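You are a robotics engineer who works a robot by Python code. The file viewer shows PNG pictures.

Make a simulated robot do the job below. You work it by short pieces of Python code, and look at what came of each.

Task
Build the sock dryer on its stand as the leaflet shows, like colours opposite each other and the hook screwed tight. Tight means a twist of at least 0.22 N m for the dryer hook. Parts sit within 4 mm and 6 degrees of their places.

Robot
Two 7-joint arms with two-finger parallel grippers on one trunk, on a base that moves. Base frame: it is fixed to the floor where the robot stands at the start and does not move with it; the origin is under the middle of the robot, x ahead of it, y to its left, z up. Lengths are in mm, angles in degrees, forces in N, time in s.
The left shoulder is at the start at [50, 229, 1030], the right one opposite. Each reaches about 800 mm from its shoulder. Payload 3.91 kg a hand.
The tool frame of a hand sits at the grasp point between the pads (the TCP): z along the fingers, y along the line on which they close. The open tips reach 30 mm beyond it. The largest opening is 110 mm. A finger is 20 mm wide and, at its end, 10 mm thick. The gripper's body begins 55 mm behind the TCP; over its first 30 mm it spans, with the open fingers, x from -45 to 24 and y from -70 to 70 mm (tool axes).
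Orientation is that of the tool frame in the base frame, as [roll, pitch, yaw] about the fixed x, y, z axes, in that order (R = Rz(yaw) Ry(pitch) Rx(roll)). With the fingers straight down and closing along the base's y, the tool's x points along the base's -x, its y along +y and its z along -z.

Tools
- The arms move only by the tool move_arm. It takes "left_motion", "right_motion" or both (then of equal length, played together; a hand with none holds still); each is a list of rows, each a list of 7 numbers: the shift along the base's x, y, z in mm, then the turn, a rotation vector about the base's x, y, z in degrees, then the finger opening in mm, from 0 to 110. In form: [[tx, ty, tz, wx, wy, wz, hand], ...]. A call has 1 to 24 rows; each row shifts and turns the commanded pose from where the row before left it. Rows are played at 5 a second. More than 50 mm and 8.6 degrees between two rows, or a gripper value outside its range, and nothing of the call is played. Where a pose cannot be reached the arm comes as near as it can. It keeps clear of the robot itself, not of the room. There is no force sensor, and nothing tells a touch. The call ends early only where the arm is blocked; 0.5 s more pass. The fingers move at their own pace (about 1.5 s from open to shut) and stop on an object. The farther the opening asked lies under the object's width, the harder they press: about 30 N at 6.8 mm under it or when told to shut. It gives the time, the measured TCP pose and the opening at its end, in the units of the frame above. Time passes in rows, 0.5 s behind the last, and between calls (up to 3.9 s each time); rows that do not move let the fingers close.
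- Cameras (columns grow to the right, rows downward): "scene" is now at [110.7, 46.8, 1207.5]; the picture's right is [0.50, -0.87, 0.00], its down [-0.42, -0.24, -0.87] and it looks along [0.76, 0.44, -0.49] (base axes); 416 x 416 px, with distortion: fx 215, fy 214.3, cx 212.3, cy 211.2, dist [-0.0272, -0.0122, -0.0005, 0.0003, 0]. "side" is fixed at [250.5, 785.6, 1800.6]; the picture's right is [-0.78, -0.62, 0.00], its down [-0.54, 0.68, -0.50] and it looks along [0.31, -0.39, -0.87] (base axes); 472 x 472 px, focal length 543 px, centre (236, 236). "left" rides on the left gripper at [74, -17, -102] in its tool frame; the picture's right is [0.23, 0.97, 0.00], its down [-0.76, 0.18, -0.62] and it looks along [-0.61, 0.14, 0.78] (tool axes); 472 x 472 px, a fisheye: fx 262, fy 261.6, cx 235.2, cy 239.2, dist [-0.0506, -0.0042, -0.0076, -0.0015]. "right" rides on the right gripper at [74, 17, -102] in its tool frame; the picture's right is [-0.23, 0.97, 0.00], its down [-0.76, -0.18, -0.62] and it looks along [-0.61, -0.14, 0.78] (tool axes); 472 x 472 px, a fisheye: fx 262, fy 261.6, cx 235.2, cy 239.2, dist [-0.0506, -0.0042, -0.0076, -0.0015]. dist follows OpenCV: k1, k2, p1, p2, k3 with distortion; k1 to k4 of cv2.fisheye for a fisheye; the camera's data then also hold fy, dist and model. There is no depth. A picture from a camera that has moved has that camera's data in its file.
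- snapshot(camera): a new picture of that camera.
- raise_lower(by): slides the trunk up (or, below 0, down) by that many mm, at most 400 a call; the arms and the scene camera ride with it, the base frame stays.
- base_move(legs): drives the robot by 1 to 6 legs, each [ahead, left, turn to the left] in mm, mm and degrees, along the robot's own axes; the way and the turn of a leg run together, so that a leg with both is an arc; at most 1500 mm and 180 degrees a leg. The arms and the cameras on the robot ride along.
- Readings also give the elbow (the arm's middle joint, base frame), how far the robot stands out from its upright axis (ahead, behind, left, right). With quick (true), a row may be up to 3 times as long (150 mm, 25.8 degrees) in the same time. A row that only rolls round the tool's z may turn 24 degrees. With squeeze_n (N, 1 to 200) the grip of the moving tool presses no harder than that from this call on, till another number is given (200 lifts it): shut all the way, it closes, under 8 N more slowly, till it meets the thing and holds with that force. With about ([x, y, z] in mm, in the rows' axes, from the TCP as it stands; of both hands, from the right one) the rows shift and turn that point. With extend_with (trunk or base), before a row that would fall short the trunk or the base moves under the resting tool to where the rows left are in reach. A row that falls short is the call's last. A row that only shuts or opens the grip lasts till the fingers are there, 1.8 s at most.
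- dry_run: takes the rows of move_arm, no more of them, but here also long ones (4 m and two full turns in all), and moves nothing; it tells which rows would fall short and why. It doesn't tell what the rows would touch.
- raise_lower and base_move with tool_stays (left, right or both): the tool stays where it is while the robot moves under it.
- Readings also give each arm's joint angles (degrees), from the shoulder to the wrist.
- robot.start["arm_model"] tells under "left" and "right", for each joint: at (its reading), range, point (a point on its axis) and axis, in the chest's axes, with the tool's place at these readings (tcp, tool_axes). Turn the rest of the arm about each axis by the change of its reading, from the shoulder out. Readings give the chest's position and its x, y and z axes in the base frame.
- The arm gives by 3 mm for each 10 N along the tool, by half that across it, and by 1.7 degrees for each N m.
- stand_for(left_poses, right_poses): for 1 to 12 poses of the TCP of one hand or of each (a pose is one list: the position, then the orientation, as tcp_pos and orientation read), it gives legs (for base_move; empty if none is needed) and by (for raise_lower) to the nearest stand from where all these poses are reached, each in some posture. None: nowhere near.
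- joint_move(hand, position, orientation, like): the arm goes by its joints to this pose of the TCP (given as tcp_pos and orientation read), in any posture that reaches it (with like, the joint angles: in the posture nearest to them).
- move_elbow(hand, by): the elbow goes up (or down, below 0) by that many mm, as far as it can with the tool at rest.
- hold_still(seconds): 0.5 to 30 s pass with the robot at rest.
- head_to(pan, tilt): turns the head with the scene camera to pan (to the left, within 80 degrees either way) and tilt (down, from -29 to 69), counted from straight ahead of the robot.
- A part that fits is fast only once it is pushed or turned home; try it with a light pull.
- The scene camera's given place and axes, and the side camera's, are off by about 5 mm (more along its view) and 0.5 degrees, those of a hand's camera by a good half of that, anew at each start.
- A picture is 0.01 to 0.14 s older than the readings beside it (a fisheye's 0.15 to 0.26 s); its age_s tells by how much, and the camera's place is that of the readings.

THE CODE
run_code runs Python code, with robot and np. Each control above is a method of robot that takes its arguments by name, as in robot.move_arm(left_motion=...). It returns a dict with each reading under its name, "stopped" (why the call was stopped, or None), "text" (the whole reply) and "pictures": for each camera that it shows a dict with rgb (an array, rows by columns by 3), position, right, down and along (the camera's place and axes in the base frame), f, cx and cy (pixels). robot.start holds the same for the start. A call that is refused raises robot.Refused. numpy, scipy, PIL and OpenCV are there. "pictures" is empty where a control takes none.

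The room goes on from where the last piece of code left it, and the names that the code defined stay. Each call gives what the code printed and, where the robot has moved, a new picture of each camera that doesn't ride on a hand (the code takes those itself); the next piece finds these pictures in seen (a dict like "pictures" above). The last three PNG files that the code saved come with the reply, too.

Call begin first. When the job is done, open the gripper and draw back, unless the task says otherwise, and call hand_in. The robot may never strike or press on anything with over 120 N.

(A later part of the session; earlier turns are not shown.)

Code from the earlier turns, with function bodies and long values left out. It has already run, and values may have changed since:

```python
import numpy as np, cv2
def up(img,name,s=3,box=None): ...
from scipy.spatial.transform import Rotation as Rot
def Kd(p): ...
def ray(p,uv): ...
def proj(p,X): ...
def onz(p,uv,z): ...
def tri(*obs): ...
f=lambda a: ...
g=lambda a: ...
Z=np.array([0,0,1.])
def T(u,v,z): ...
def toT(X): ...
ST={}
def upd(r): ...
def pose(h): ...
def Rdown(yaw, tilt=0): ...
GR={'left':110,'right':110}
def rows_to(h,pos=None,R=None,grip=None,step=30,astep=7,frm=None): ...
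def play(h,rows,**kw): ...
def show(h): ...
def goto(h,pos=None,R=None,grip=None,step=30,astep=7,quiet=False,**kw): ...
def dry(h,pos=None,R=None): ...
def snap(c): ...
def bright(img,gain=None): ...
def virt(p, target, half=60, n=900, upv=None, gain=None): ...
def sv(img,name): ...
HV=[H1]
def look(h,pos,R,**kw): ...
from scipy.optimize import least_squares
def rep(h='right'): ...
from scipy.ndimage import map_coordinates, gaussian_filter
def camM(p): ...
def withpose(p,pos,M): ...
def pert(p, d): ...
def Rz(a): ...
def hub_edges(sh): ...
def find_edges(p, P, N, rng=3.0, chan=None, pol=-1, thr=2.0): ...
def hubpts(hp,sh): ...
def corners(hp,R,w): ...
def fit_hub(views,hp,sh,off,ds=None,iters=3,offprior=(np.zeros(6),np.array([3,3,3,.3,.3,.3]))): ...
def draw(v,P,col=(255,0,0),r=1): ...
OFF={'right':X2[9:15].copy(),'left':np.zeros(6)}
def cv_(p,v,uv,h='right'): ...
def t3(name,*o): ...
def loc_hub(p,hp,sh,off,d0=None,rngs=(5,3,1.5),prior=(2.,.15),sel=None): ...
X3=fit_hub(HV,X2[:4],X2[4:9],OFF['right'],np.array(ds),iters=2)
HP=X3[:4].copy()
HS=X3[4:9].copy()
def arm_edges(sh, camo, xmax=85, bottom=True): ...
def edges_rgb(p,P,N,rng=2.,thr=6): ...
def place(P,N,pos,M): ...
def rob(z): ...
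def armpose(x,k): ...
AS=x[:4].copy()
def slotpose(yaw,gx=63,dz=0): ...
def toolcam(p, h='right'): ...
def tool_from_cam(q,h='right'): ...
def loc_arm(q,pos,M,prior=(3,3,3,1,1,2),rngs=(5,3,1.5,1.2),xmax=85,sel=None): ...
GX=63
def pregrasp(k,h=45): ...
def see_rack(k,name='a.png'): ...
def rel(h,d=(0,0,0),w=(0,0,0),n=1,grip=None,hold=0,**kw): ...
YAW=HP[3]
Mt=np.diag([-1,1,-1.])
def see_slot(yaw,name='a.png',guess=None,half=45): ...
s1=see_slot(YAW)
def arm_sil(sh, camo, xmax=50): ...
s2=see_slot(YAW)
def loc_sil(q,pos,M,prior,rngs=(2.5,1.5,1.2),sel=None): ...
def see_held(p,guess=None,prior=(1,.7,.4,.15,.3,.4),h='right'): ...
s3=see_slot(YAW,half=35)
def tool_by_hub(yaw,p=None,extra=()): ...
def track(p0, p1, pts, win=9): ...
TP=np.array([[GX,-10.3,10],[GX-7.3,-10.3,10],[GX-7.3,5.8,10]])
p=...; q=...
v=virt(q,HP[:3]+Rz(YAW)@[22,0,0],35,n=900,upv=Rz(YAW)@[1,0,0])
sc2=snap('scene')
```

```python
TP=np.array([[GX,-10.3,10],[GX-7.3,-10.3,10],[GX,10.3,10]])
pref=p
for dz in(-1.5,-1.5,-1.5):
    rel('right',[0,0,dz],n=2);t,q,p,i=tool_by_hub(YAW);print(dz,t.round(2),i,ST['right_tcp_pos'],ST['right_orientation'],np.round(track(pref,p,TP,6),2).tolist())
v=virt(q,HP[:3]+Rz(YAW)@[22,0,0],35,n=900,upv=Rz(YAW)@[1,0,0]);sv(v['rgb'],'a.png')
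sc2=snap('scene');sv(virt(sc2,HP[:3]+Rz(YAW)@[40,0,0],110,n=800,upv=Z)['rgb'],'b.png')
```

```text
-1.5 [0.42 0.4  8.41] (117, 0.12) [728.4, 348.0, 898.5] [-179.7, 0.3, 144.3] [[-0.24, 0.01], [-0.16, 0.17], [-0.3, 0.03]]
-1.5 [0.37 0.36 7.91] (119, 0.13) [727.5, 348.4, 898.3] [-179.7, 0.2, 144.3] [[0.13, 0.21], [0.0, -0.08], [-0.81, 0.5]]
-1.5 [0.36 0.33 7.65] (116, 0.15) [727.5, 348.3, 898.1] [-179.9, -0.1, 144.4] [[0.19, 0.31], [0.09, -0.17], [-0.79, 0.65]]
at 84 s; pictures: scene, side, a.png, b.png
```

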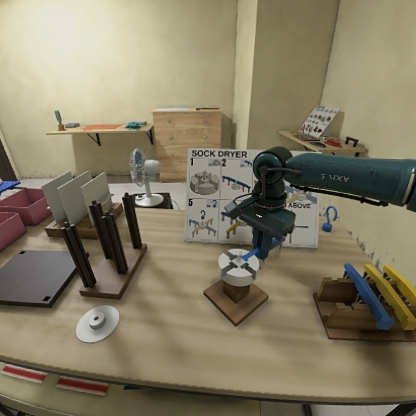

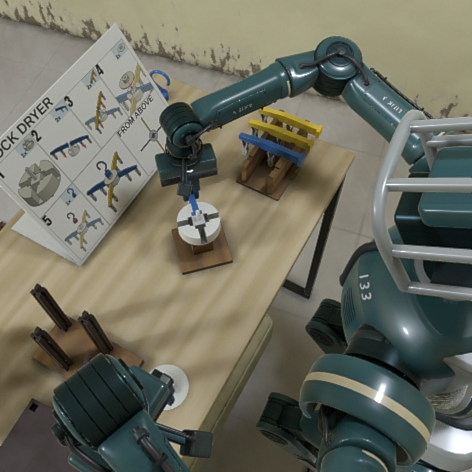

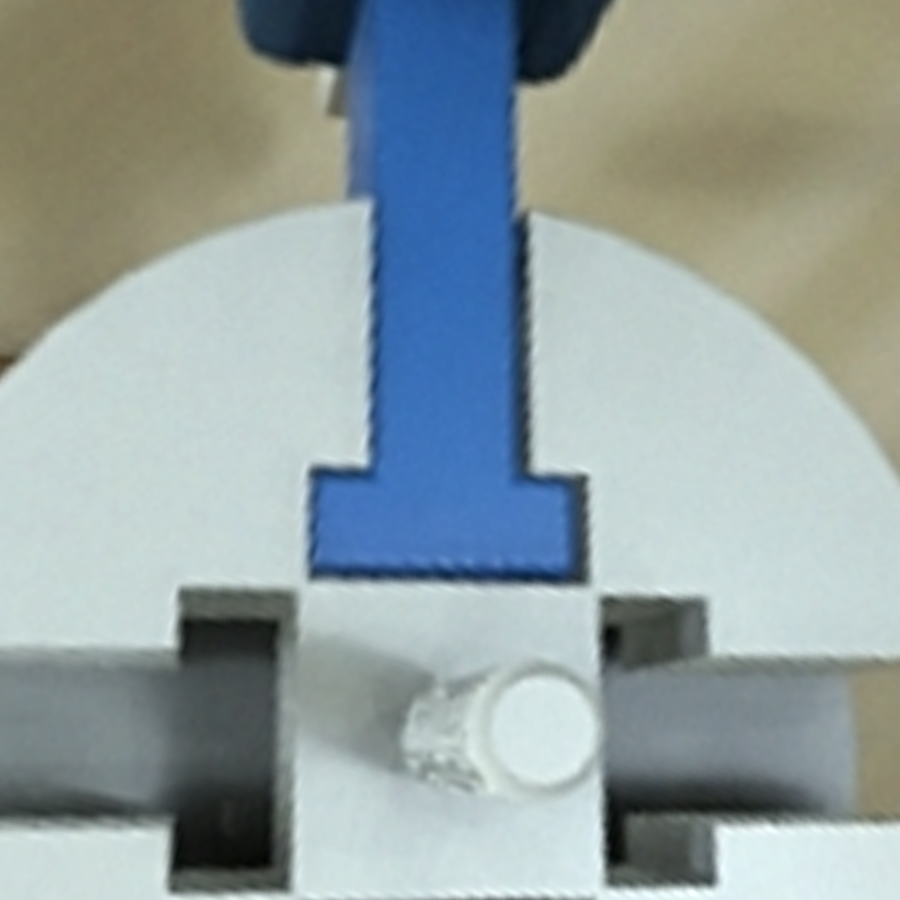

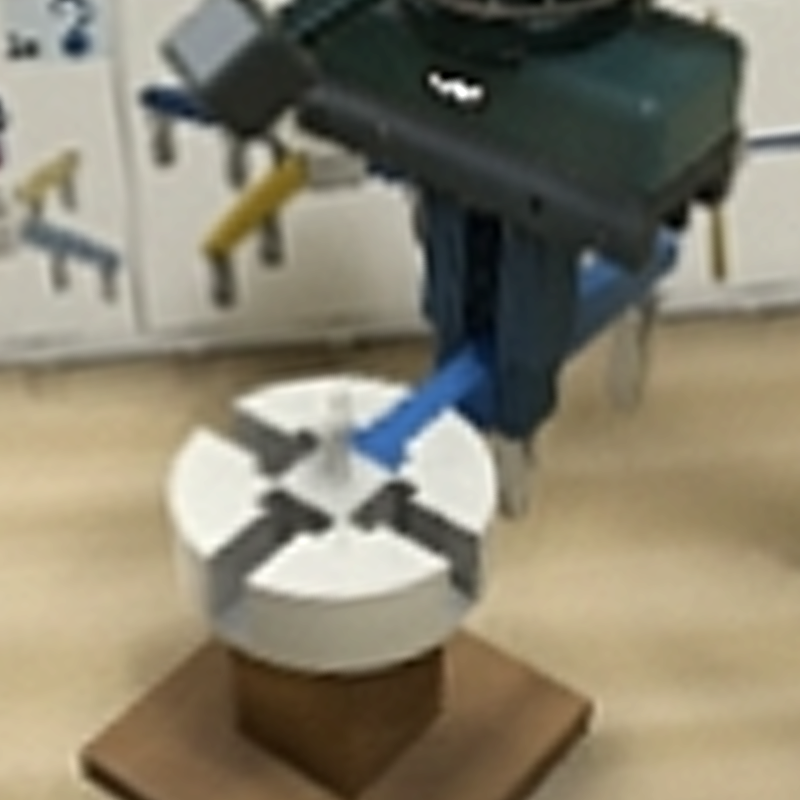

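```python
for dz in(2.5,1.5,1.5):
    rel('right',[0,0,dz],n=2);t,q,p,i=tool_by_hub(YAW);print(dz,t.round(2),i,ST['right_tcp_pos'],ST['right_orientation'],np.round(track(pref,p,TP,6),2).tolist())
v=virt(q,HP[:3]+Rz(YAW)@[22,0,0],35,n=900,upv=Rz(YAW)@[1,0,0]);sv(v['rgb'],'a.png')
```

```text
2.5 [0.28 0.32 8.16] (116, 0.12) [727.3, 348.4, 898.6] [-179.8, 0.2, 144.3] [[-0.27, 0.08], [-0.11, 0.32], [-0.4, 0.07]]
1.5 [0.32 0.28 9.89] (118, 0.16) [728.2, 347.7, 900.3] [-179.8, 0.2, 144.3] [[-0.12, 0.03], [-0.1, 0.09], [0.06, -0.06]]
1.5 [ 0.29  0.36 11.58] (117, 0.13) [728.3, 348.1, 902.1] [-179.8, 0.2, 144.3] [[-0.02, 0.04], [-0.04, -0.06], [0.13, -0.02]]
at 88 s; pictures: scene, side, a.png
```

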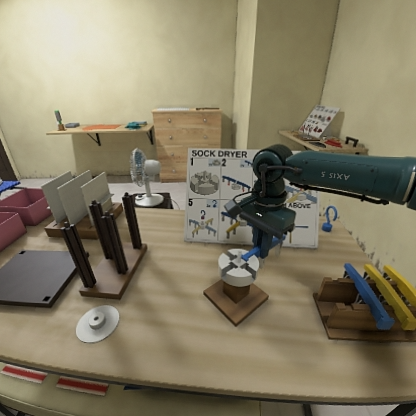

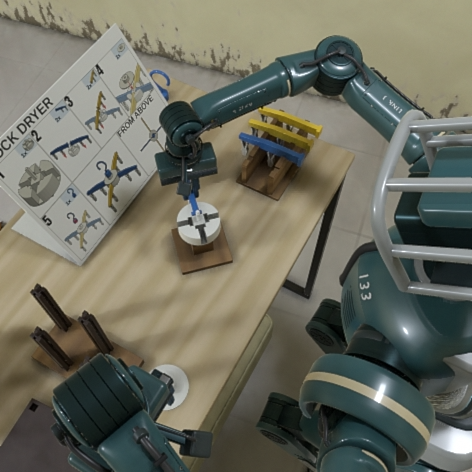

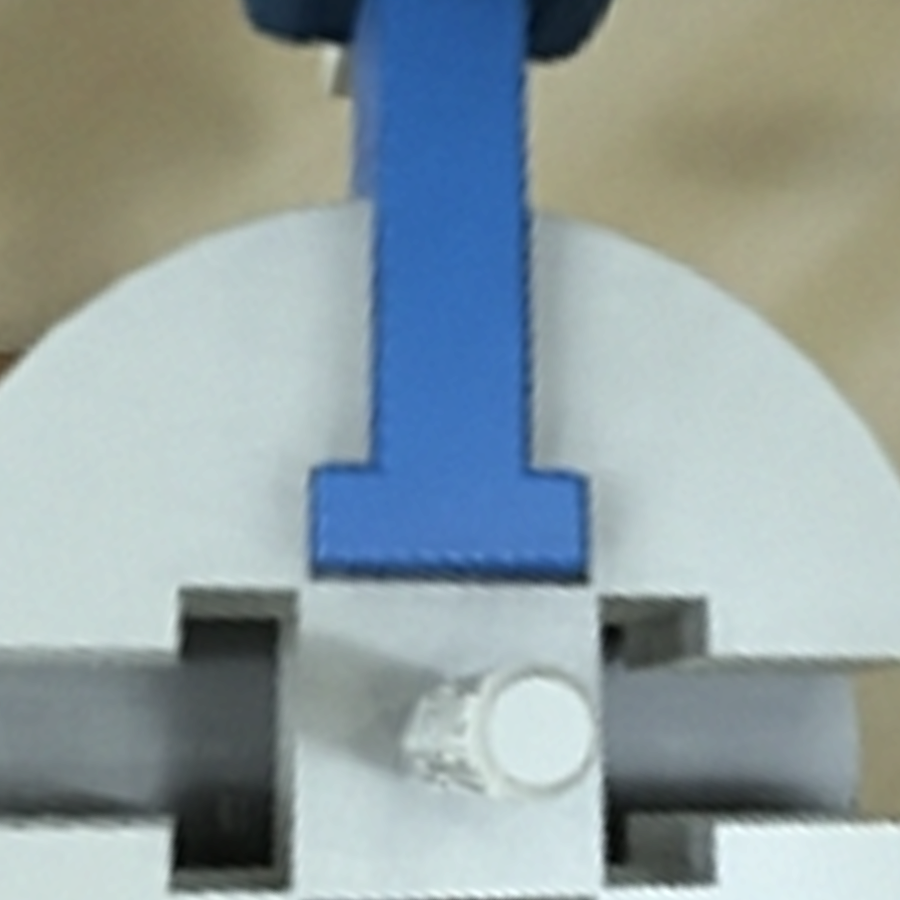

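```python
rel('right',[0,0,-3.6],n=3);t,q,p,i=tool_by_hub(YAW);print(t.round(2))
HC=[pert(pert(v_,X3[9:15]),X3[15+6*j:21+6*j]) for j,v_ in enumerate(HV)]
for j,qq in enumerate(HC):
    for k in range(4):
        M=Rz(HP[3]+90*k);co=M.T@(qq['position']-HP[:3])
        if co[0]<-10 and abs(co[1])<28:
            best=[]
            for D in np.arange(16,32,.25):
                ys=np.linspace(-1.5,1.5,4)-np.sign(co[1])*min(abs(co[1])*.1,3);P=np.array([[np.sqrt(HS[0]**2-y*y),y,-D] for y in ys])
                def samp(dx):
                    uv=proj(qq,(P+[dx,0,0])@M.T+HP[:3]);return np.array([map_coordinates(qq['rgb'][...,c_].astype(float),[uv[:,1],uv[:,0]],order=3).mean() for c_ in range(3)])
                best.append(np.linalg.norm(samp(.6)-samp(-.6)))
            print(j,k,co.round(0),'depth',np.arange(16,32,.25)[np.argmax(best)],round(max(best)))
qq=HC[5];v=virt(qq,HP[:3]+[0,0,-5],60,n=1000,upv=Z)
for k in range(4):
    M=Rz(HP[3]+90*k)
    for D in(0,22,30): draw(v,np.array([[42.3,s_*6.35,-D] for s_ in(1,-1)])@M.T+HP[:3],r=2)
draw(v,[HP[:3]+[0,0,h_] for h_ in(0,10,20,30,35)],(0,255,0),2)
sv(v['rgb'],'a.png')
```

```text
[0.22 0.35 7.8 ]
0 0 [-27.  13. 179.] depth 23.0 88
0 3 [-13. -27. 179.] depth 22.25 13
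2 0 [-31. -28. 180.] depth 22.75 48
3 2 [-36. -17. 177.] depth 23.0 51
4 0 [-14.  -6. 210.] depth 22.25 73
6 0 [-90. -22. 193.] depth 23.25 66
7 3 [-53. -25. 194.] depth 23.0 8
8 1 [-88.  25. 173.] depth 23.5 17
at 89 s; pictures: scene, side, a.png
```

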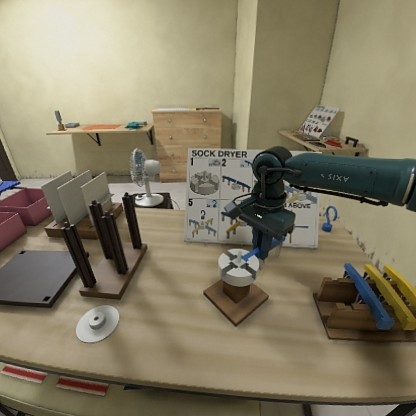

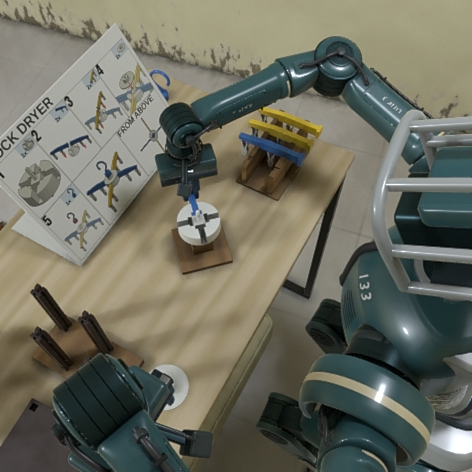

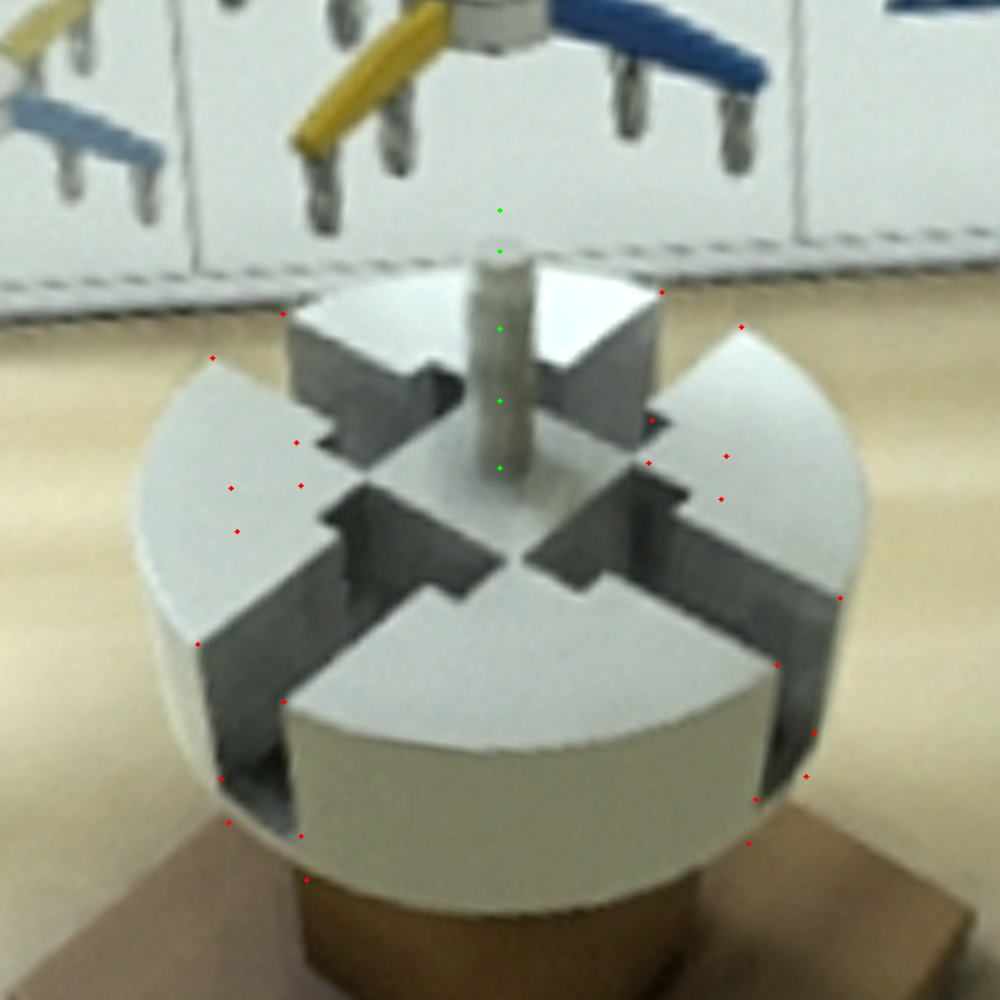

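```python
rel('right',grip=14,hold=1);rel('right',grip=30,hold=1)
t,q,p,i=tool_by_hub(YAW);print(t.round(2))
v=virt(q,HP[:3]+Rz(YAW)@[22,0,0],35,n=700,upv=Rz(YAW)@[1,0,0]);sv(v['rgb'],'a.png')
rel('right',[0,0,30],n=4);rel('right',[0,0,80],n=3);show('right')
p=look('right',HP[:3]+Rz(YAW)@[70,30,85],Rdown(YAW+90,25))
d,n,m=loc_hub(p,HP,HS,OFF['right']);q=pert(pert(p,OFF['right']),d);print(d.round(2),n,m)
v=virt(q,HP[:3]+Rz(YAW)@[70,0,-15],110,n=1000,upv=Z)
draw(v,np.array([[12.3+x_,s_*5.8,-.8] for x_ in range(0,91,10) for s_ in(1,-1)])@Rz(YAW).T+HP[:3]);sv(v['rgb'],'b.png')
```

```text
[-0.92  0.27  6.85]
right tcp [ 729.4  348.7 1008. ] T [ 244.1  349.8 1008. ] ori [-179.8, 0.1, 144.3] grip 29.8 q [114.6, 14.7, -98.6, 68.4, -67.2, 97.0, -81.8] elbowT [  51.1  122.3 1155.6] t 93.4
right tcp [738.9 374.  976.9] T [257.6 373.3 976.9] ori [-179.9, 24.8, -126.0] grip 29.8 q [105.7, 26.6, -90.4, 88.6, -84.0, 73.2, -161.3] elbowT [  47.7   63.2 1107. ] t 96.6
[ 2.99 -2.35 -1.18  0.02 -0.09 -0.85] 121 0.21710305463364832
at 97 s; pictures: scene, side, a.png, b.png
```

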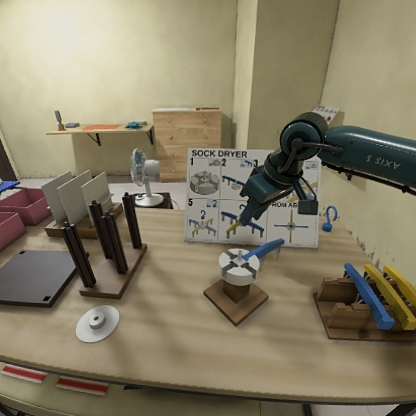

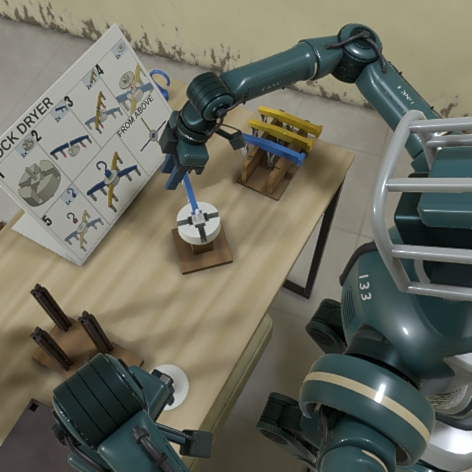

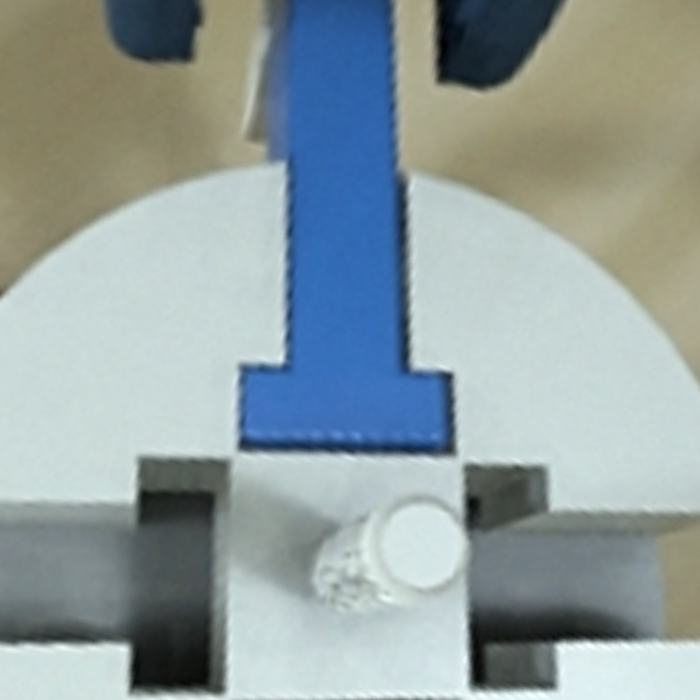

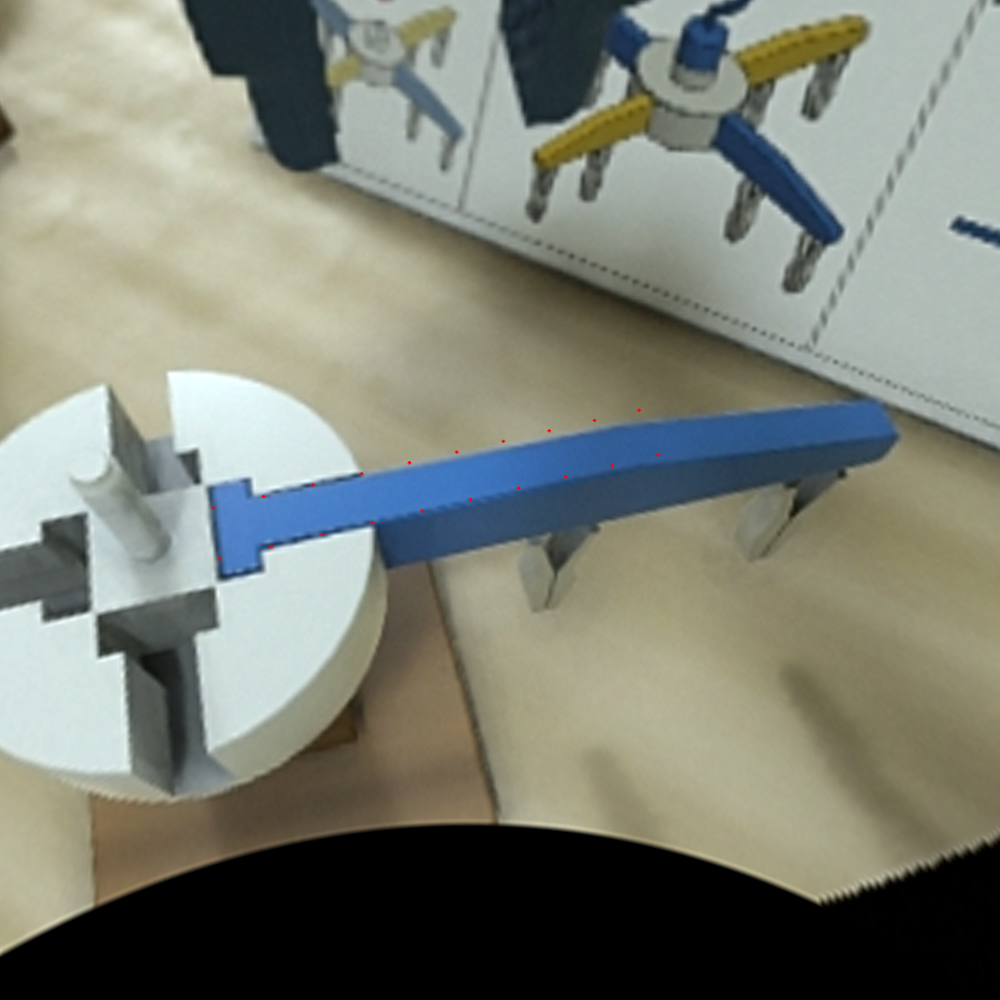

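```python
def hub6(q,pos,M,filled=(),hide=None,prior=(3,3,3,2,2,2),rngs=(5,3,1.5,1.2)):
    P,N=hub_edges(HS);m=np.ones(len(P),bool)
    for k in filled:
        Q=P@Rz(90*k);m&=~((Q[:,0]>8)&(np.abs(Q[:,1])<11.5)&(Q[:,0]<40))
    if hide is not None:
        Q=P@Rz(90*hide);m&=~((Q[:,0]>8)&(Q[:,1]<12)&(Q[:,1]>-22))
    P=P[m];N=N[m];x=np.zeros(6);prior=np.array(prior,float)
    def ps(x): return pos+M@x[:3],M@Rot.from_rotvec(x[3:],degrees=True).as_matrix()
    for rg in rngs:
        a,b_=ps(x);e,nn,ok,_=find_edges(q,P@b_.T+a,N@b_.T,rng=rg,chan=[.15,.25,.6],thr=3)
        def zf(x):
            a,b_=ps(x);return ((proj(q,P@b_.T+a)-e)*nn).sum(1)[ok]
        s=least_squares(lambda x:np.r_[x/prior,rob(zf(x)/max(.2,rg/5))],x);x=s.x
    z=zf(x);a,b_=ps(x)
    return a,b_,P@b_.T+a,(x.round(2).tolist(),np.sqrt(np.diag(np.linalg.inv(s.jac.T@s.jac))).round(2).tolist(),int((abs(z)<.4).sum()),len(P),round(float(np.median(abs(z))),2))
HM=Rz(HP[3])
for v_ in HV[:6]: print(hub6(pert(v_,OFF['right']),HP[:3],HM)[3])
print('s1',hub6(pert(s1['p'],OFF['right']),HP[:3],HM,hide=0)[3])
print('s2',hub6(pert(s2['p'],OFF['right']),HP[:3],HM,hide=0)[3])
print('now',hub6(pert(p,OFF['right']),HP[:3],HM,filled=[0])[3])
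p=look('right',T(140,400,985),Rdown(9.3,10))
print('now',hub6(pert(p,OFF['right']),HP[:3],HM,filled=[0])[3])
```

```text
([-0.2, 0.75, -0.1, 0.59, 0.04, -0.05], [0.03, 0.03, 0.14, 0.23, 0.26, 0.05], 167, 168, 0.09)
([0.87, -0.19, -0.41, 0.1, -0.01, -0.03], [0.08, 0.05, 0.16, 0.14, 0.17, 0.07], 158, 168, 0.09)
([-0.5, 1.41, 0.8, -0.18, 0.26, 0.07], [0.03, 0.03, 0.12, 0.2, 0.21, 0.05], 168, 168, 0.09)
([0.43, -0.62, 0.26, 0.63, 0.21, -0.1], [0.04, 0.03, 0.15, 0.22, 0.26, 0.05], 143, 168, 0.1)
([0.04, 1.2, -0.63, 0.51, -0.07, 0.18], [0.03, 0.03, 0.15, 0.35, 0.34, 0.05], 164, 168, 0.1)
([0.46, -0.22, -0.11, 0.08, -0.08, -0.04], [0.16, 0.13, 0.17, 0.1, 0.1, 0.09], 142, 168, 0.1)
s1 ([-0.01, 0.18, -0.67, 0.93, -0.1, 0.0], [0.03, 0.04, 0.12, 0.26, 0.27, 0.06], 116, 130, 0.11)
s2 ([0.29, 1.03, 0.2, 0.76, -0.36, -0.09], [0.03, 0.03, 0.09, 0.19, 0.22, 0.05], 113, 130, 0.11)
now ([1.65, 2.57, 1.2, -0.01, 2.49, -0.11], [0.05, 0.07, 0.14, 0.15, 0.11, 0.07], 133, 140, 0.01)
right tcp [619.6 380.1 985.2] T [140.9 398.6 985.2] ori [179.9, 9.9, -170.7] grip 29.8 q [116.8, 18.2, -94.6, 100.2, -74.1, 87.7, -99.0] elbowT [  42.8  102.7 1166.5] t 98.9
now ([1.8, 0.14, 1.41, -0.39, 2.2, 0.04], [0.19, 0.17, 0.31, 0.23, 0.2, 0.15], 93, 140, 0.11)
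at 99 s; pictures: scene, side
```

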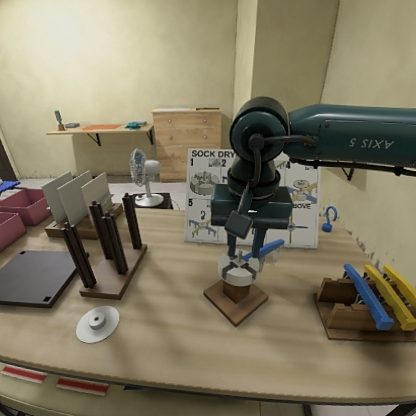

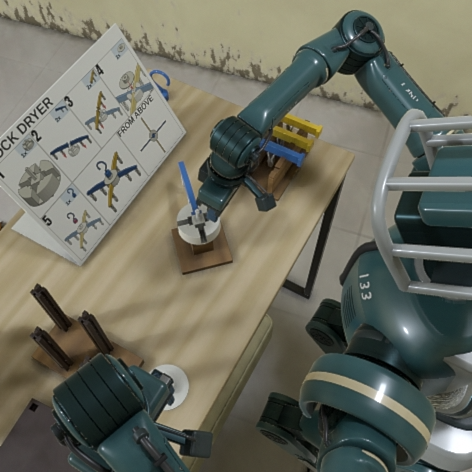

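```python
def fetch(k):
    goto('right',*pregrasp(k,130),grip=30,quiet=True)
    goto('right',*pregrasp(k,32),grip=30,quiet=True)
    d,w=see_rack(k)
    assert np.abs(d[:2]).max()<4 and abs(d[2]+32)<4
    w[2]*=.6
    rel('right',d+[0,0,.7],w,n=5)
    d,w=see_rack(k,'a.png');show('right')
    return d,w
goto('right',T(140,380,1020),Rdown(9.3),quiet=True)
d,w=fetch(1)
```

```text
(array([-0.74, -0.64, -0.57,  0.  ,  0.14, -0.2 ]), 41, 58, 0.2)
to go (u,v,z) [  0.8  -0.8 -33.9] turn [-0.12 -0.18 -0.13]
(array([ 0.5 , -1.23, -1.74,  0.  ,  0.01, -0.29]), 44, 51, 0.13)
to go (u,v,z) [-0.1  0.2 -0.9] turn [-0.07 -0.22 -0.21]
right tcp [665.2 129.3 879.5] T [145.3 143.7 879.5] ori [179.9, -0.1, -171.0] grip 29.8 q [104.2, 60.0, -100.0, 111.4, -82.5, 89.6, -129.0] elbowT [ -60.6  -75.1 1067.9] t 105.9
at 106 s; pictures: scene, side, a.png
```

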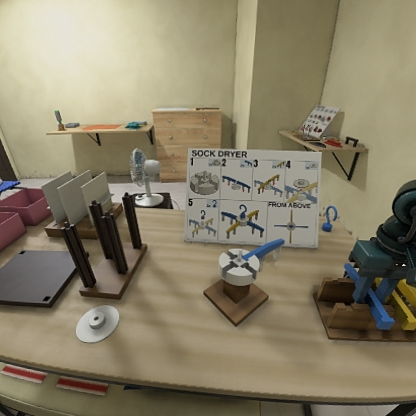

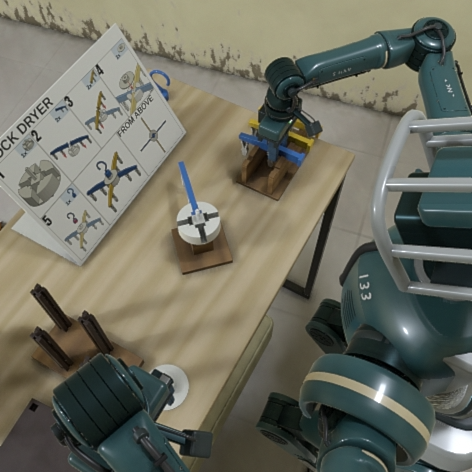

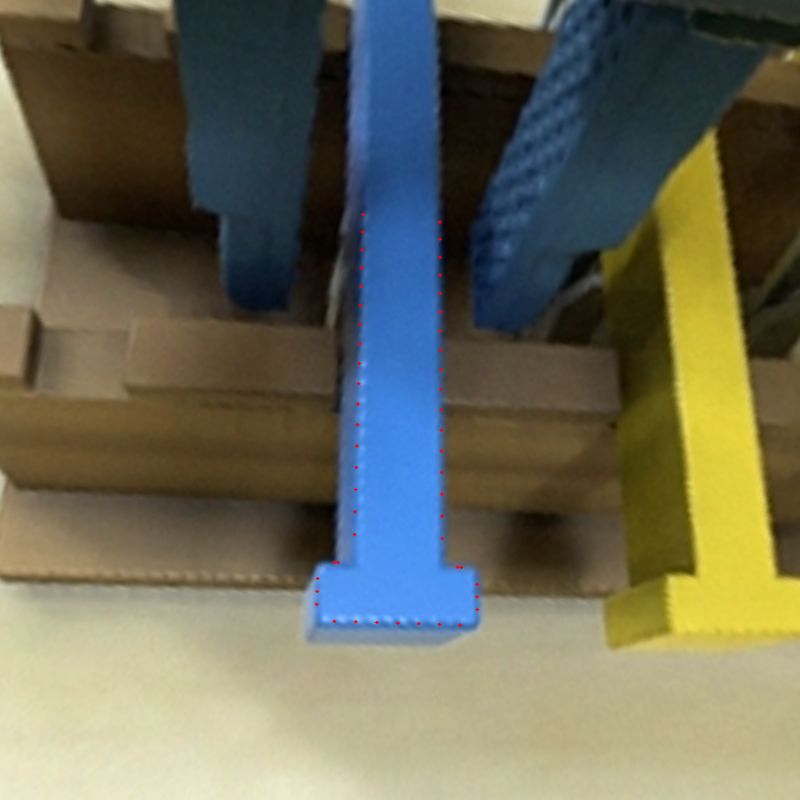

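```python
def carry(yaw_from,yaw_to,pos,h='right'):
    p0,R0=pose(h);n=int(max(np.ceil(abs(yaw_to-yaw_from)/8),np.ceil(np.linalg.norm(pos-p0)/25),1))
    rows=[[*map(float,(pos-p0)/n),0,0,float((yaw_to-yaw_from)/n),float(GR[h])] for _ in range(n)]
    return play(h,rows)
def held_top(p):
    # the T's top outline in the tool frame, depth fixed
    t=toolcam(p);P=[];N=[]
    for y in np.linspace(-7.5,7.5,9): P.append([0,y,0]);N.append([-1,0,0,0,1,0])
    for s_ in(1,-1):
        for y in(7.6,8,8.4): P.append([AS[1],s_*y,0]);N.append([1,0,0,0,1,0])
    for x_ in(2,3,4,5): P.append([x_,-AS[0]/2,0]);N.append([0,-1,0,1,0,0])
    for x_ in np.arange(12,48,2.): P.append([x_,-AS[2]/2,0]);N.append([0,-1,0,1,0,0])
    P=np.array(P,float);N=np.array(N,float);x=np.zeros(3)
    ps=lambda x:(np.array([GX,0,9.3])+Mt@[x[0],x[1],0],Mt@Rz(x[2]))
    for rg in(2.5,1.2):
        e,nn,ok,_=edges_rgb(t,*place(P,N,*ps(x)),rng=rg)
        x=least_squares(lambda x:np.r_[x/2,rob(((proj(t,place(P,N,*ps(x))[0])-e)*nn).sum(1)[ok]/max(.25,rg/5))],x).x
    return x
print('first arm',[held_top(s_['p']).round(2) for s_ in(s1,s2,s3)])
rel('right',grip=0,hold=2);print(ST['right_grip_width'])
rel('right',[0,0,20],n=4);rel('right',[0,0,130],n=5)
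upd(robot.hold_still(seconds=.5));print('held',held_top(snap('right')).round(2))
K=2;YAW=HP[3]+180
carry(9.0,YAW-360,slotpose(YAW,dz=130)[0]);show('right')
goto('right',*slotpose(YAW,dz=48),step=20)
def meas(K,filled,name='a.png',half=35,prior=(3,3,3,2,2,1)):
    upd(robot.hold_still(seconds=.5));p=snap('right');q=pert(p,OFF['right'])
    a,b_,P,info=hub6(q,HUBNOW[0],HUBNOW[1],filled=filled,hide=K,prior=prior)
    HUBNOW[:]=[a,b_]
    tp,tR=tool_from_cam(q);x=held_top(p)
    A=tp+tR.apply(np.array([GX,0,9.3])+Mt@[x[0],x[1],0]);B=tR.as_matrix()@Mt@Rz(x[2]*.5)
    Ms=b_@Rz(90*K);top=Ms.T@(A-a)-[12.3,0,0];bot=Ms.T@(A+B@[0,0,-22.1]-a)-[12.3,0,0]
    ang=Rot.from_matrix(Ms.T@B).as_rotvec(degrees=True)
    hubtilt=Rot.from_matrix(Rz(HP[3]+90*K).T@Ms).as_rotvec(degrees=True)
    print('hub shift',(Rz(HP[3]+90*K).T@(a-HP[:3])).round(1),'tilt',hubtilt.round(2),info[2:],'held',x.round(2))
    print('   T top',top.round(2),'bottom',bot.round(2),'ang',ang.round(2),'tcp z',ST['right_tcp_pos'][2])
    v=virt(q,a+Ms@[20,0,0],half,n=900,upv=Ms@[1,0,0]);draw(v,P);sv(v['rgb'],name)
    return dict(top=top,bot=bot,ang=ang,Ms=Ms,A=A,B=B,tp=tp,p=p,q=q)
HUBNOW=[HP[:3]+HM@[1.7,0,1],HM@Rot.from_euler('y',2.3,degrees=True).as_matrix()]
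m=meas(K,[0],half=50)
```

```text
first arm [array([ 0.45, -0.23, -0.16]), array([ 0.4 , -0.24, -0.13]), array([ 0.41, -0.24, -0.12])]
10.9
held [-0.06 -0.32  0.18]
right tcp [ 604.   434.4 1027.7] T [ 134.2  454.7 1027.7] ori [-179.9, -0.1, -35.9] grip 10.9 q [139.0, 0.5, -118.6, 81.6, -36.3, 78.7, 107.3] elbowT [ -16.6  200.1 1262.8] t 116.8
right tcp [604.3 436.9 946.7] T [134.9 457.1 946.7] ori [-179.9, -0.1, -35.7] grip 10.9 q [134.1, -1.4, -123.6, 88.0, -39.7, 67.2, 109.7] elbowT [9.0000e-01 2.0710e+02 1.2389e+03] t 118.2
hub shift [-2.6 -0.4  0.6] tilt [-0.58 -3.14  0.  ] (90, 103, 0.09) held [-0.77  0.16 -0.49]
   T top [ 5.39 -1.07 45.75] bottom [ 4.14 -0.83 23.68] ang [ 0.6   3.25 -0.29] tcp z 946.9
at 119 s; pictures: scene, side, a.png
```

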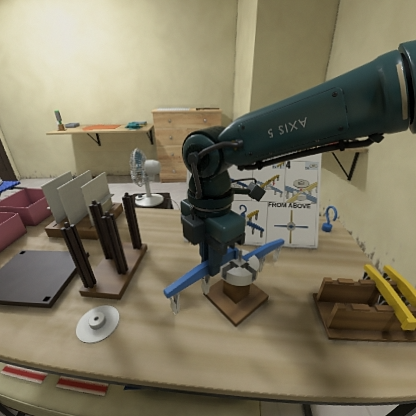

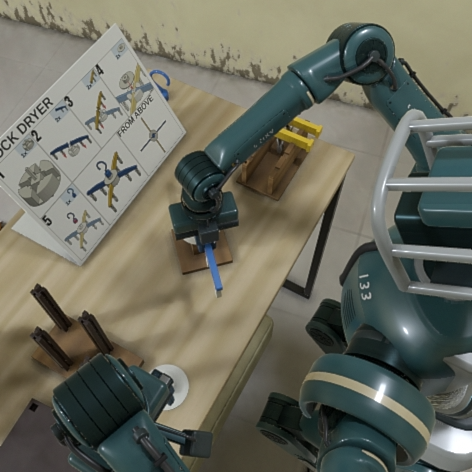

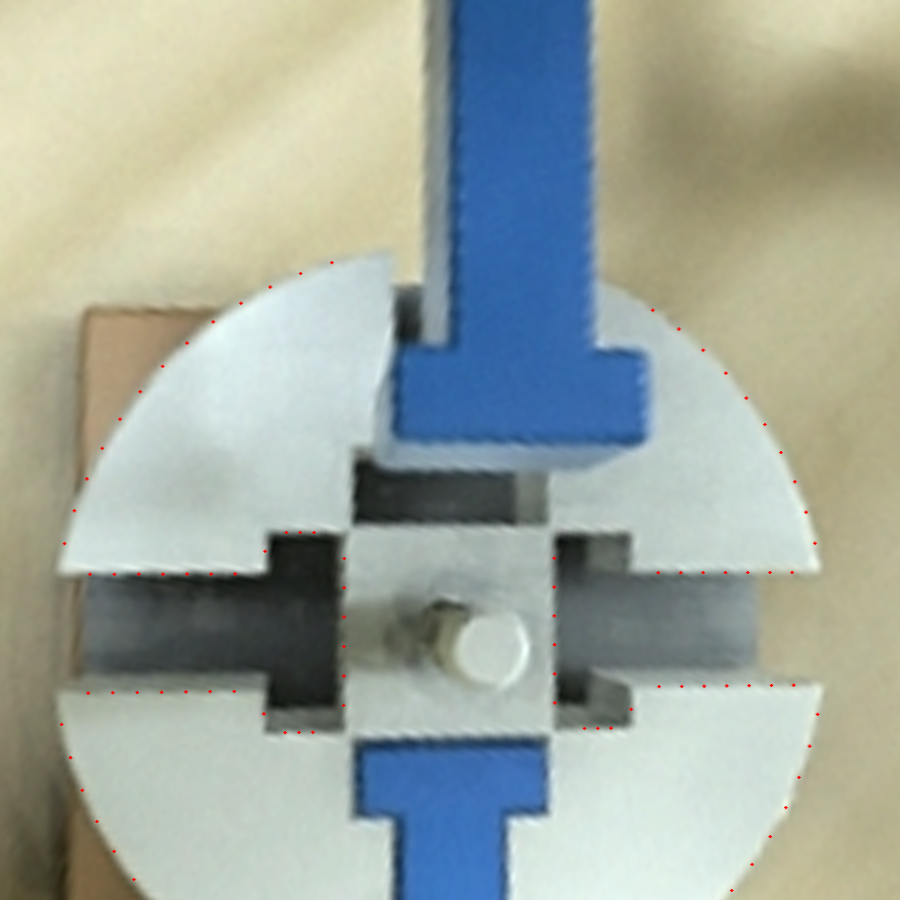

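```python
def align(m,target,dang=(0,0,0),n=4,bias=(0,0,0)):
    Ms=m['Ms'];w=Ms@np.array(dang,float);Rw=Rot.from_rotvec(w,degrees=True)
    pb=m['A']+m['B']@[0,0,-22.1];d=Ms@(np.array(target,float)-m['bot']-bias)
    d=d-(Rw.apply(pb-m['tp'])-(pb-m['tp']))
    print('move',d.round(2),w.round(2));rel('right',d,w,n=n)
align(m,(0.35,-0.2,5),(-0.2,-2.2,0),bias=(0.7,-0.48,0))
m=meas(K,[0]);
v=virt(m['q'],HUBNOW[0]+m['Ms']@[20,0,0],25,n=1000,upv=m['Ms']@[1,0,0]);sv(v['rgb'],'b.png')
```

```text
move [  3.2   -3.6  -16.48] [1.45 1.67 0.01]
hub shift [-3.   0.8 -0.6] tilt [-0.73 -2.59 -0.1 ] (73, 103, 0.12) held [-0.84  0.14 -0.41]
   T top [-0.63  0.65 26.53] bottom [-0.76  0.99  4.44] ang [0.87 0.35 0.04] tcp z 930.3
at 120 s; pictures: scene, side, a.png, b.png
```

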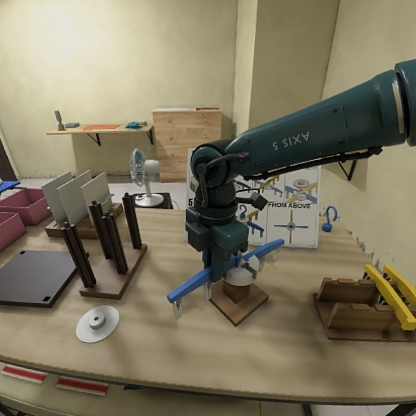

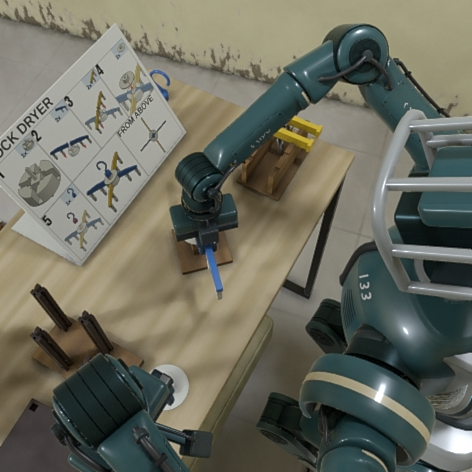

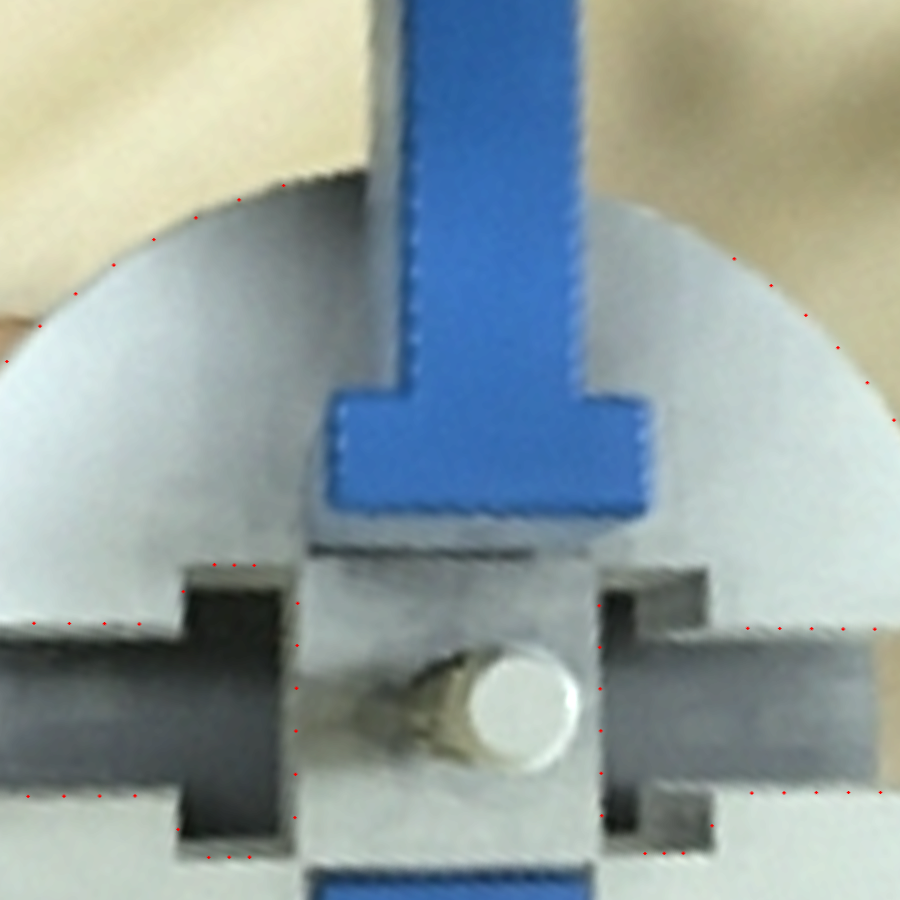

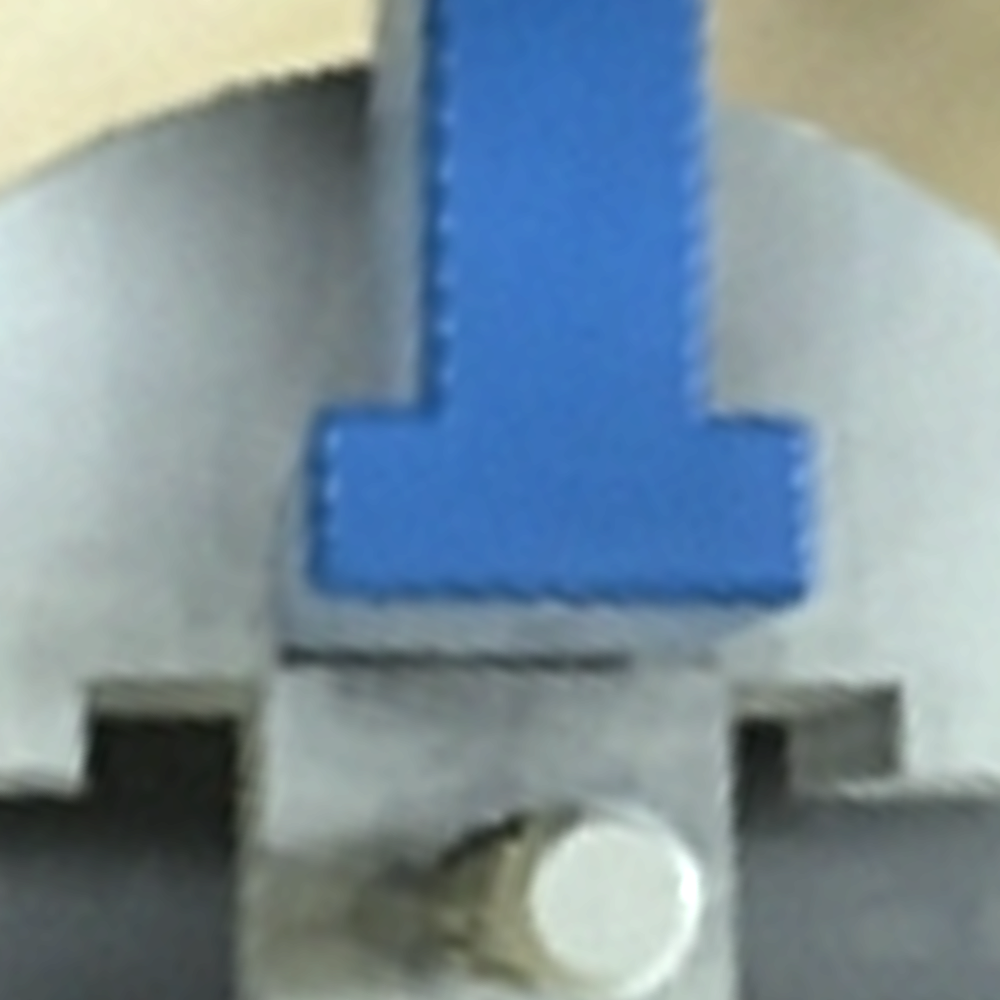

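```python
rel('right',m['Ms']@[0.35,-1.0,-1.0],m['Ms']@[-0.3,0,0]*0,n=2)
m=meas(K,[0]);
v=virt(m['q'],HUBNOW[0]+m['Ms']@[20,0,0],25,n=1000,upv=m['Ms']@[1,0,0]);sv(v['rgb'],'a.png')
```

```text
hub shift [-2.2  0.1  1. ] tilt [-0.73 -2.67 -0.1 ] (79, 103, 0.19) held [-0.83  0.12 -0.39]
   T top [-0.26 -0.82 25.19] bottom [-0.48 -0.52  3.09] ang [ 0.79  0.57 -0.04] tcp z 929.5
at 122 s; pictures: scene, side, a.png
```

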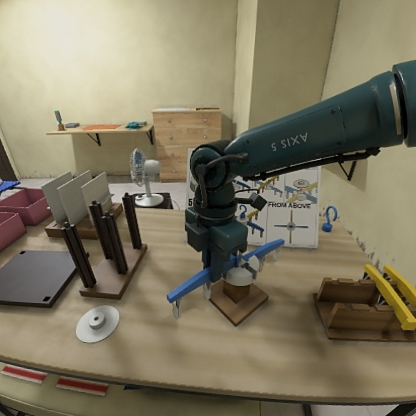

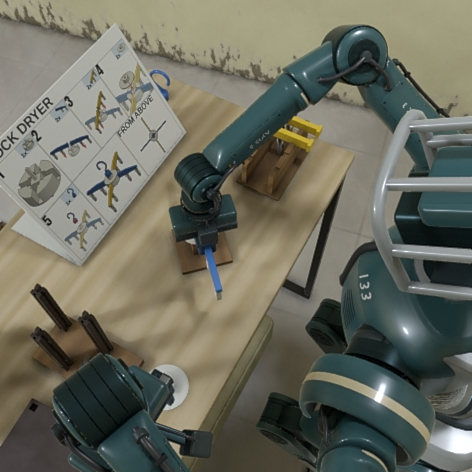

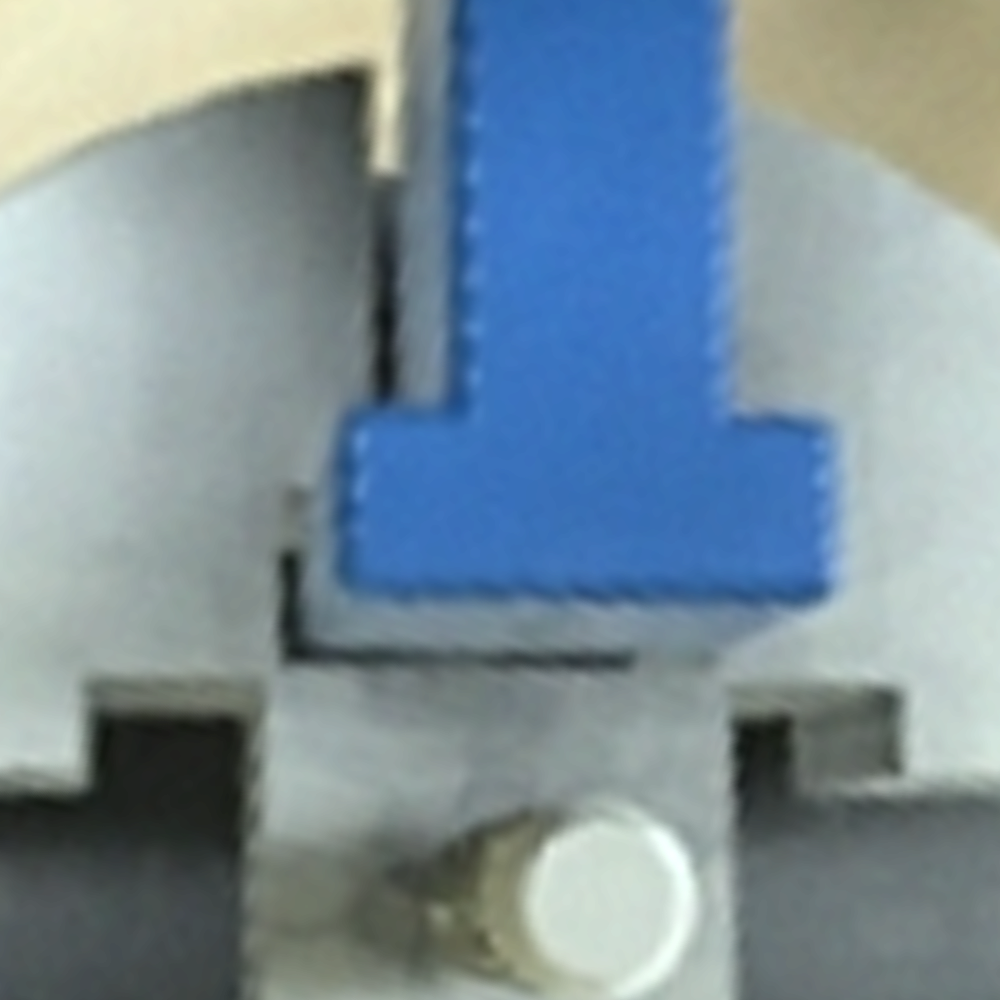

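```python
rel('right',m['Ms']@[0.1,0.35,-1.5],n=1);rel('right',m['Ms']@[0,0,-7.5],n=5)
m=meas(K,[0]);
```

```text
hub shift [-2.5  0.4  1. ] tilt [-0.41 -2.82 -0.19] (83, 103, 0.12) held [-0.78  0.11 -0.35]
   T top [-0.76 -0.4  16.07] bottom [-1.   -0.2  -6.03] ang [0.52 0.61 0.14] tcp z 920.3
at 124 s; pictures: scene, side, a.png
```

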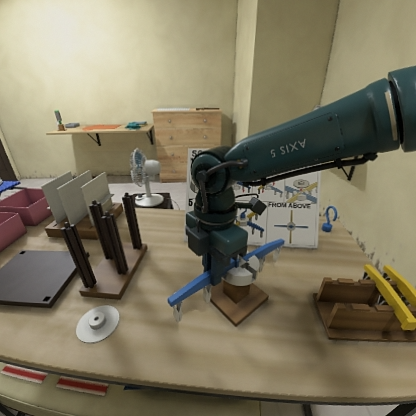

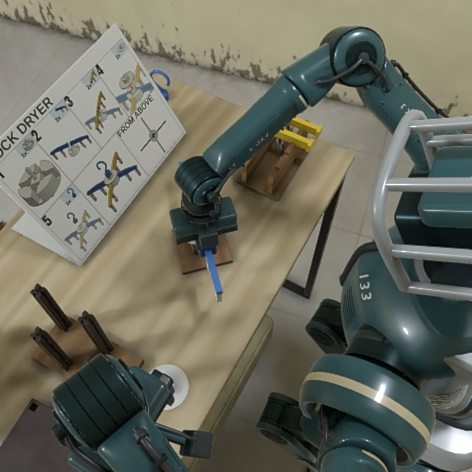

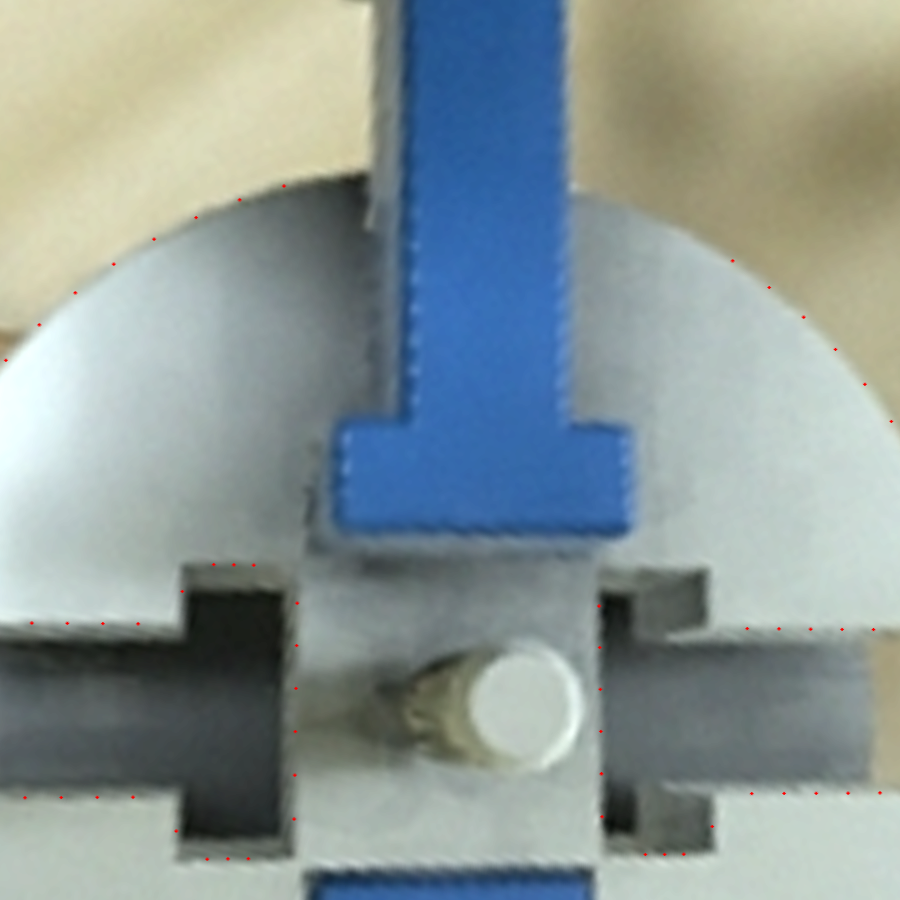

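```python
rel('right',m['Ms']@[0.5,0,-13],n=6);m=meas(K,[0])
rel('right',m['Ms']@[0,0,-3.5],n=3);m=meas(K,[0])
rel('right',m['Ms']@[0.3,0,-1.5],n=2);m=meas(K,[0])
```

```text
hub shift [-1.7  0.5  1.5] tilt [-0.24 -2.16 -0.58] (81, 103, 0.11) held [-1.04  0.07 -0.38]
   T top [-1.09 -0.26  3.54] bottom [ -1.12  -0.11 -18.56] ang [0.38 0.05 0.38] tcp z 907.5
hub shift [-0.1  0.2  0.2] tilt [-0.34 -2.29 -0.5 ] (76, 103, 0.1) held [-0.65 -0.45 -0.09]
   T top [-0.69 -0.9  -0.36] bottom [ -0.77  -0.72 -22.46] ang [0.47 0.2  0.44] tcp z 902.7
hub shift [-1.8  0.2  0.3] tilt [-0.45 -1.83 -0.4 ] (76, 103, 0.11) held [-0.57 -0.44  0.12]
   T top [-0.64 -1.01 -0.78] bottom [ -0.53  -0.83 -22.87] ang [ 0.47 -0.3   0.47] tcp z 901.9
at 128 s; pictures: scene, side, a.png
```

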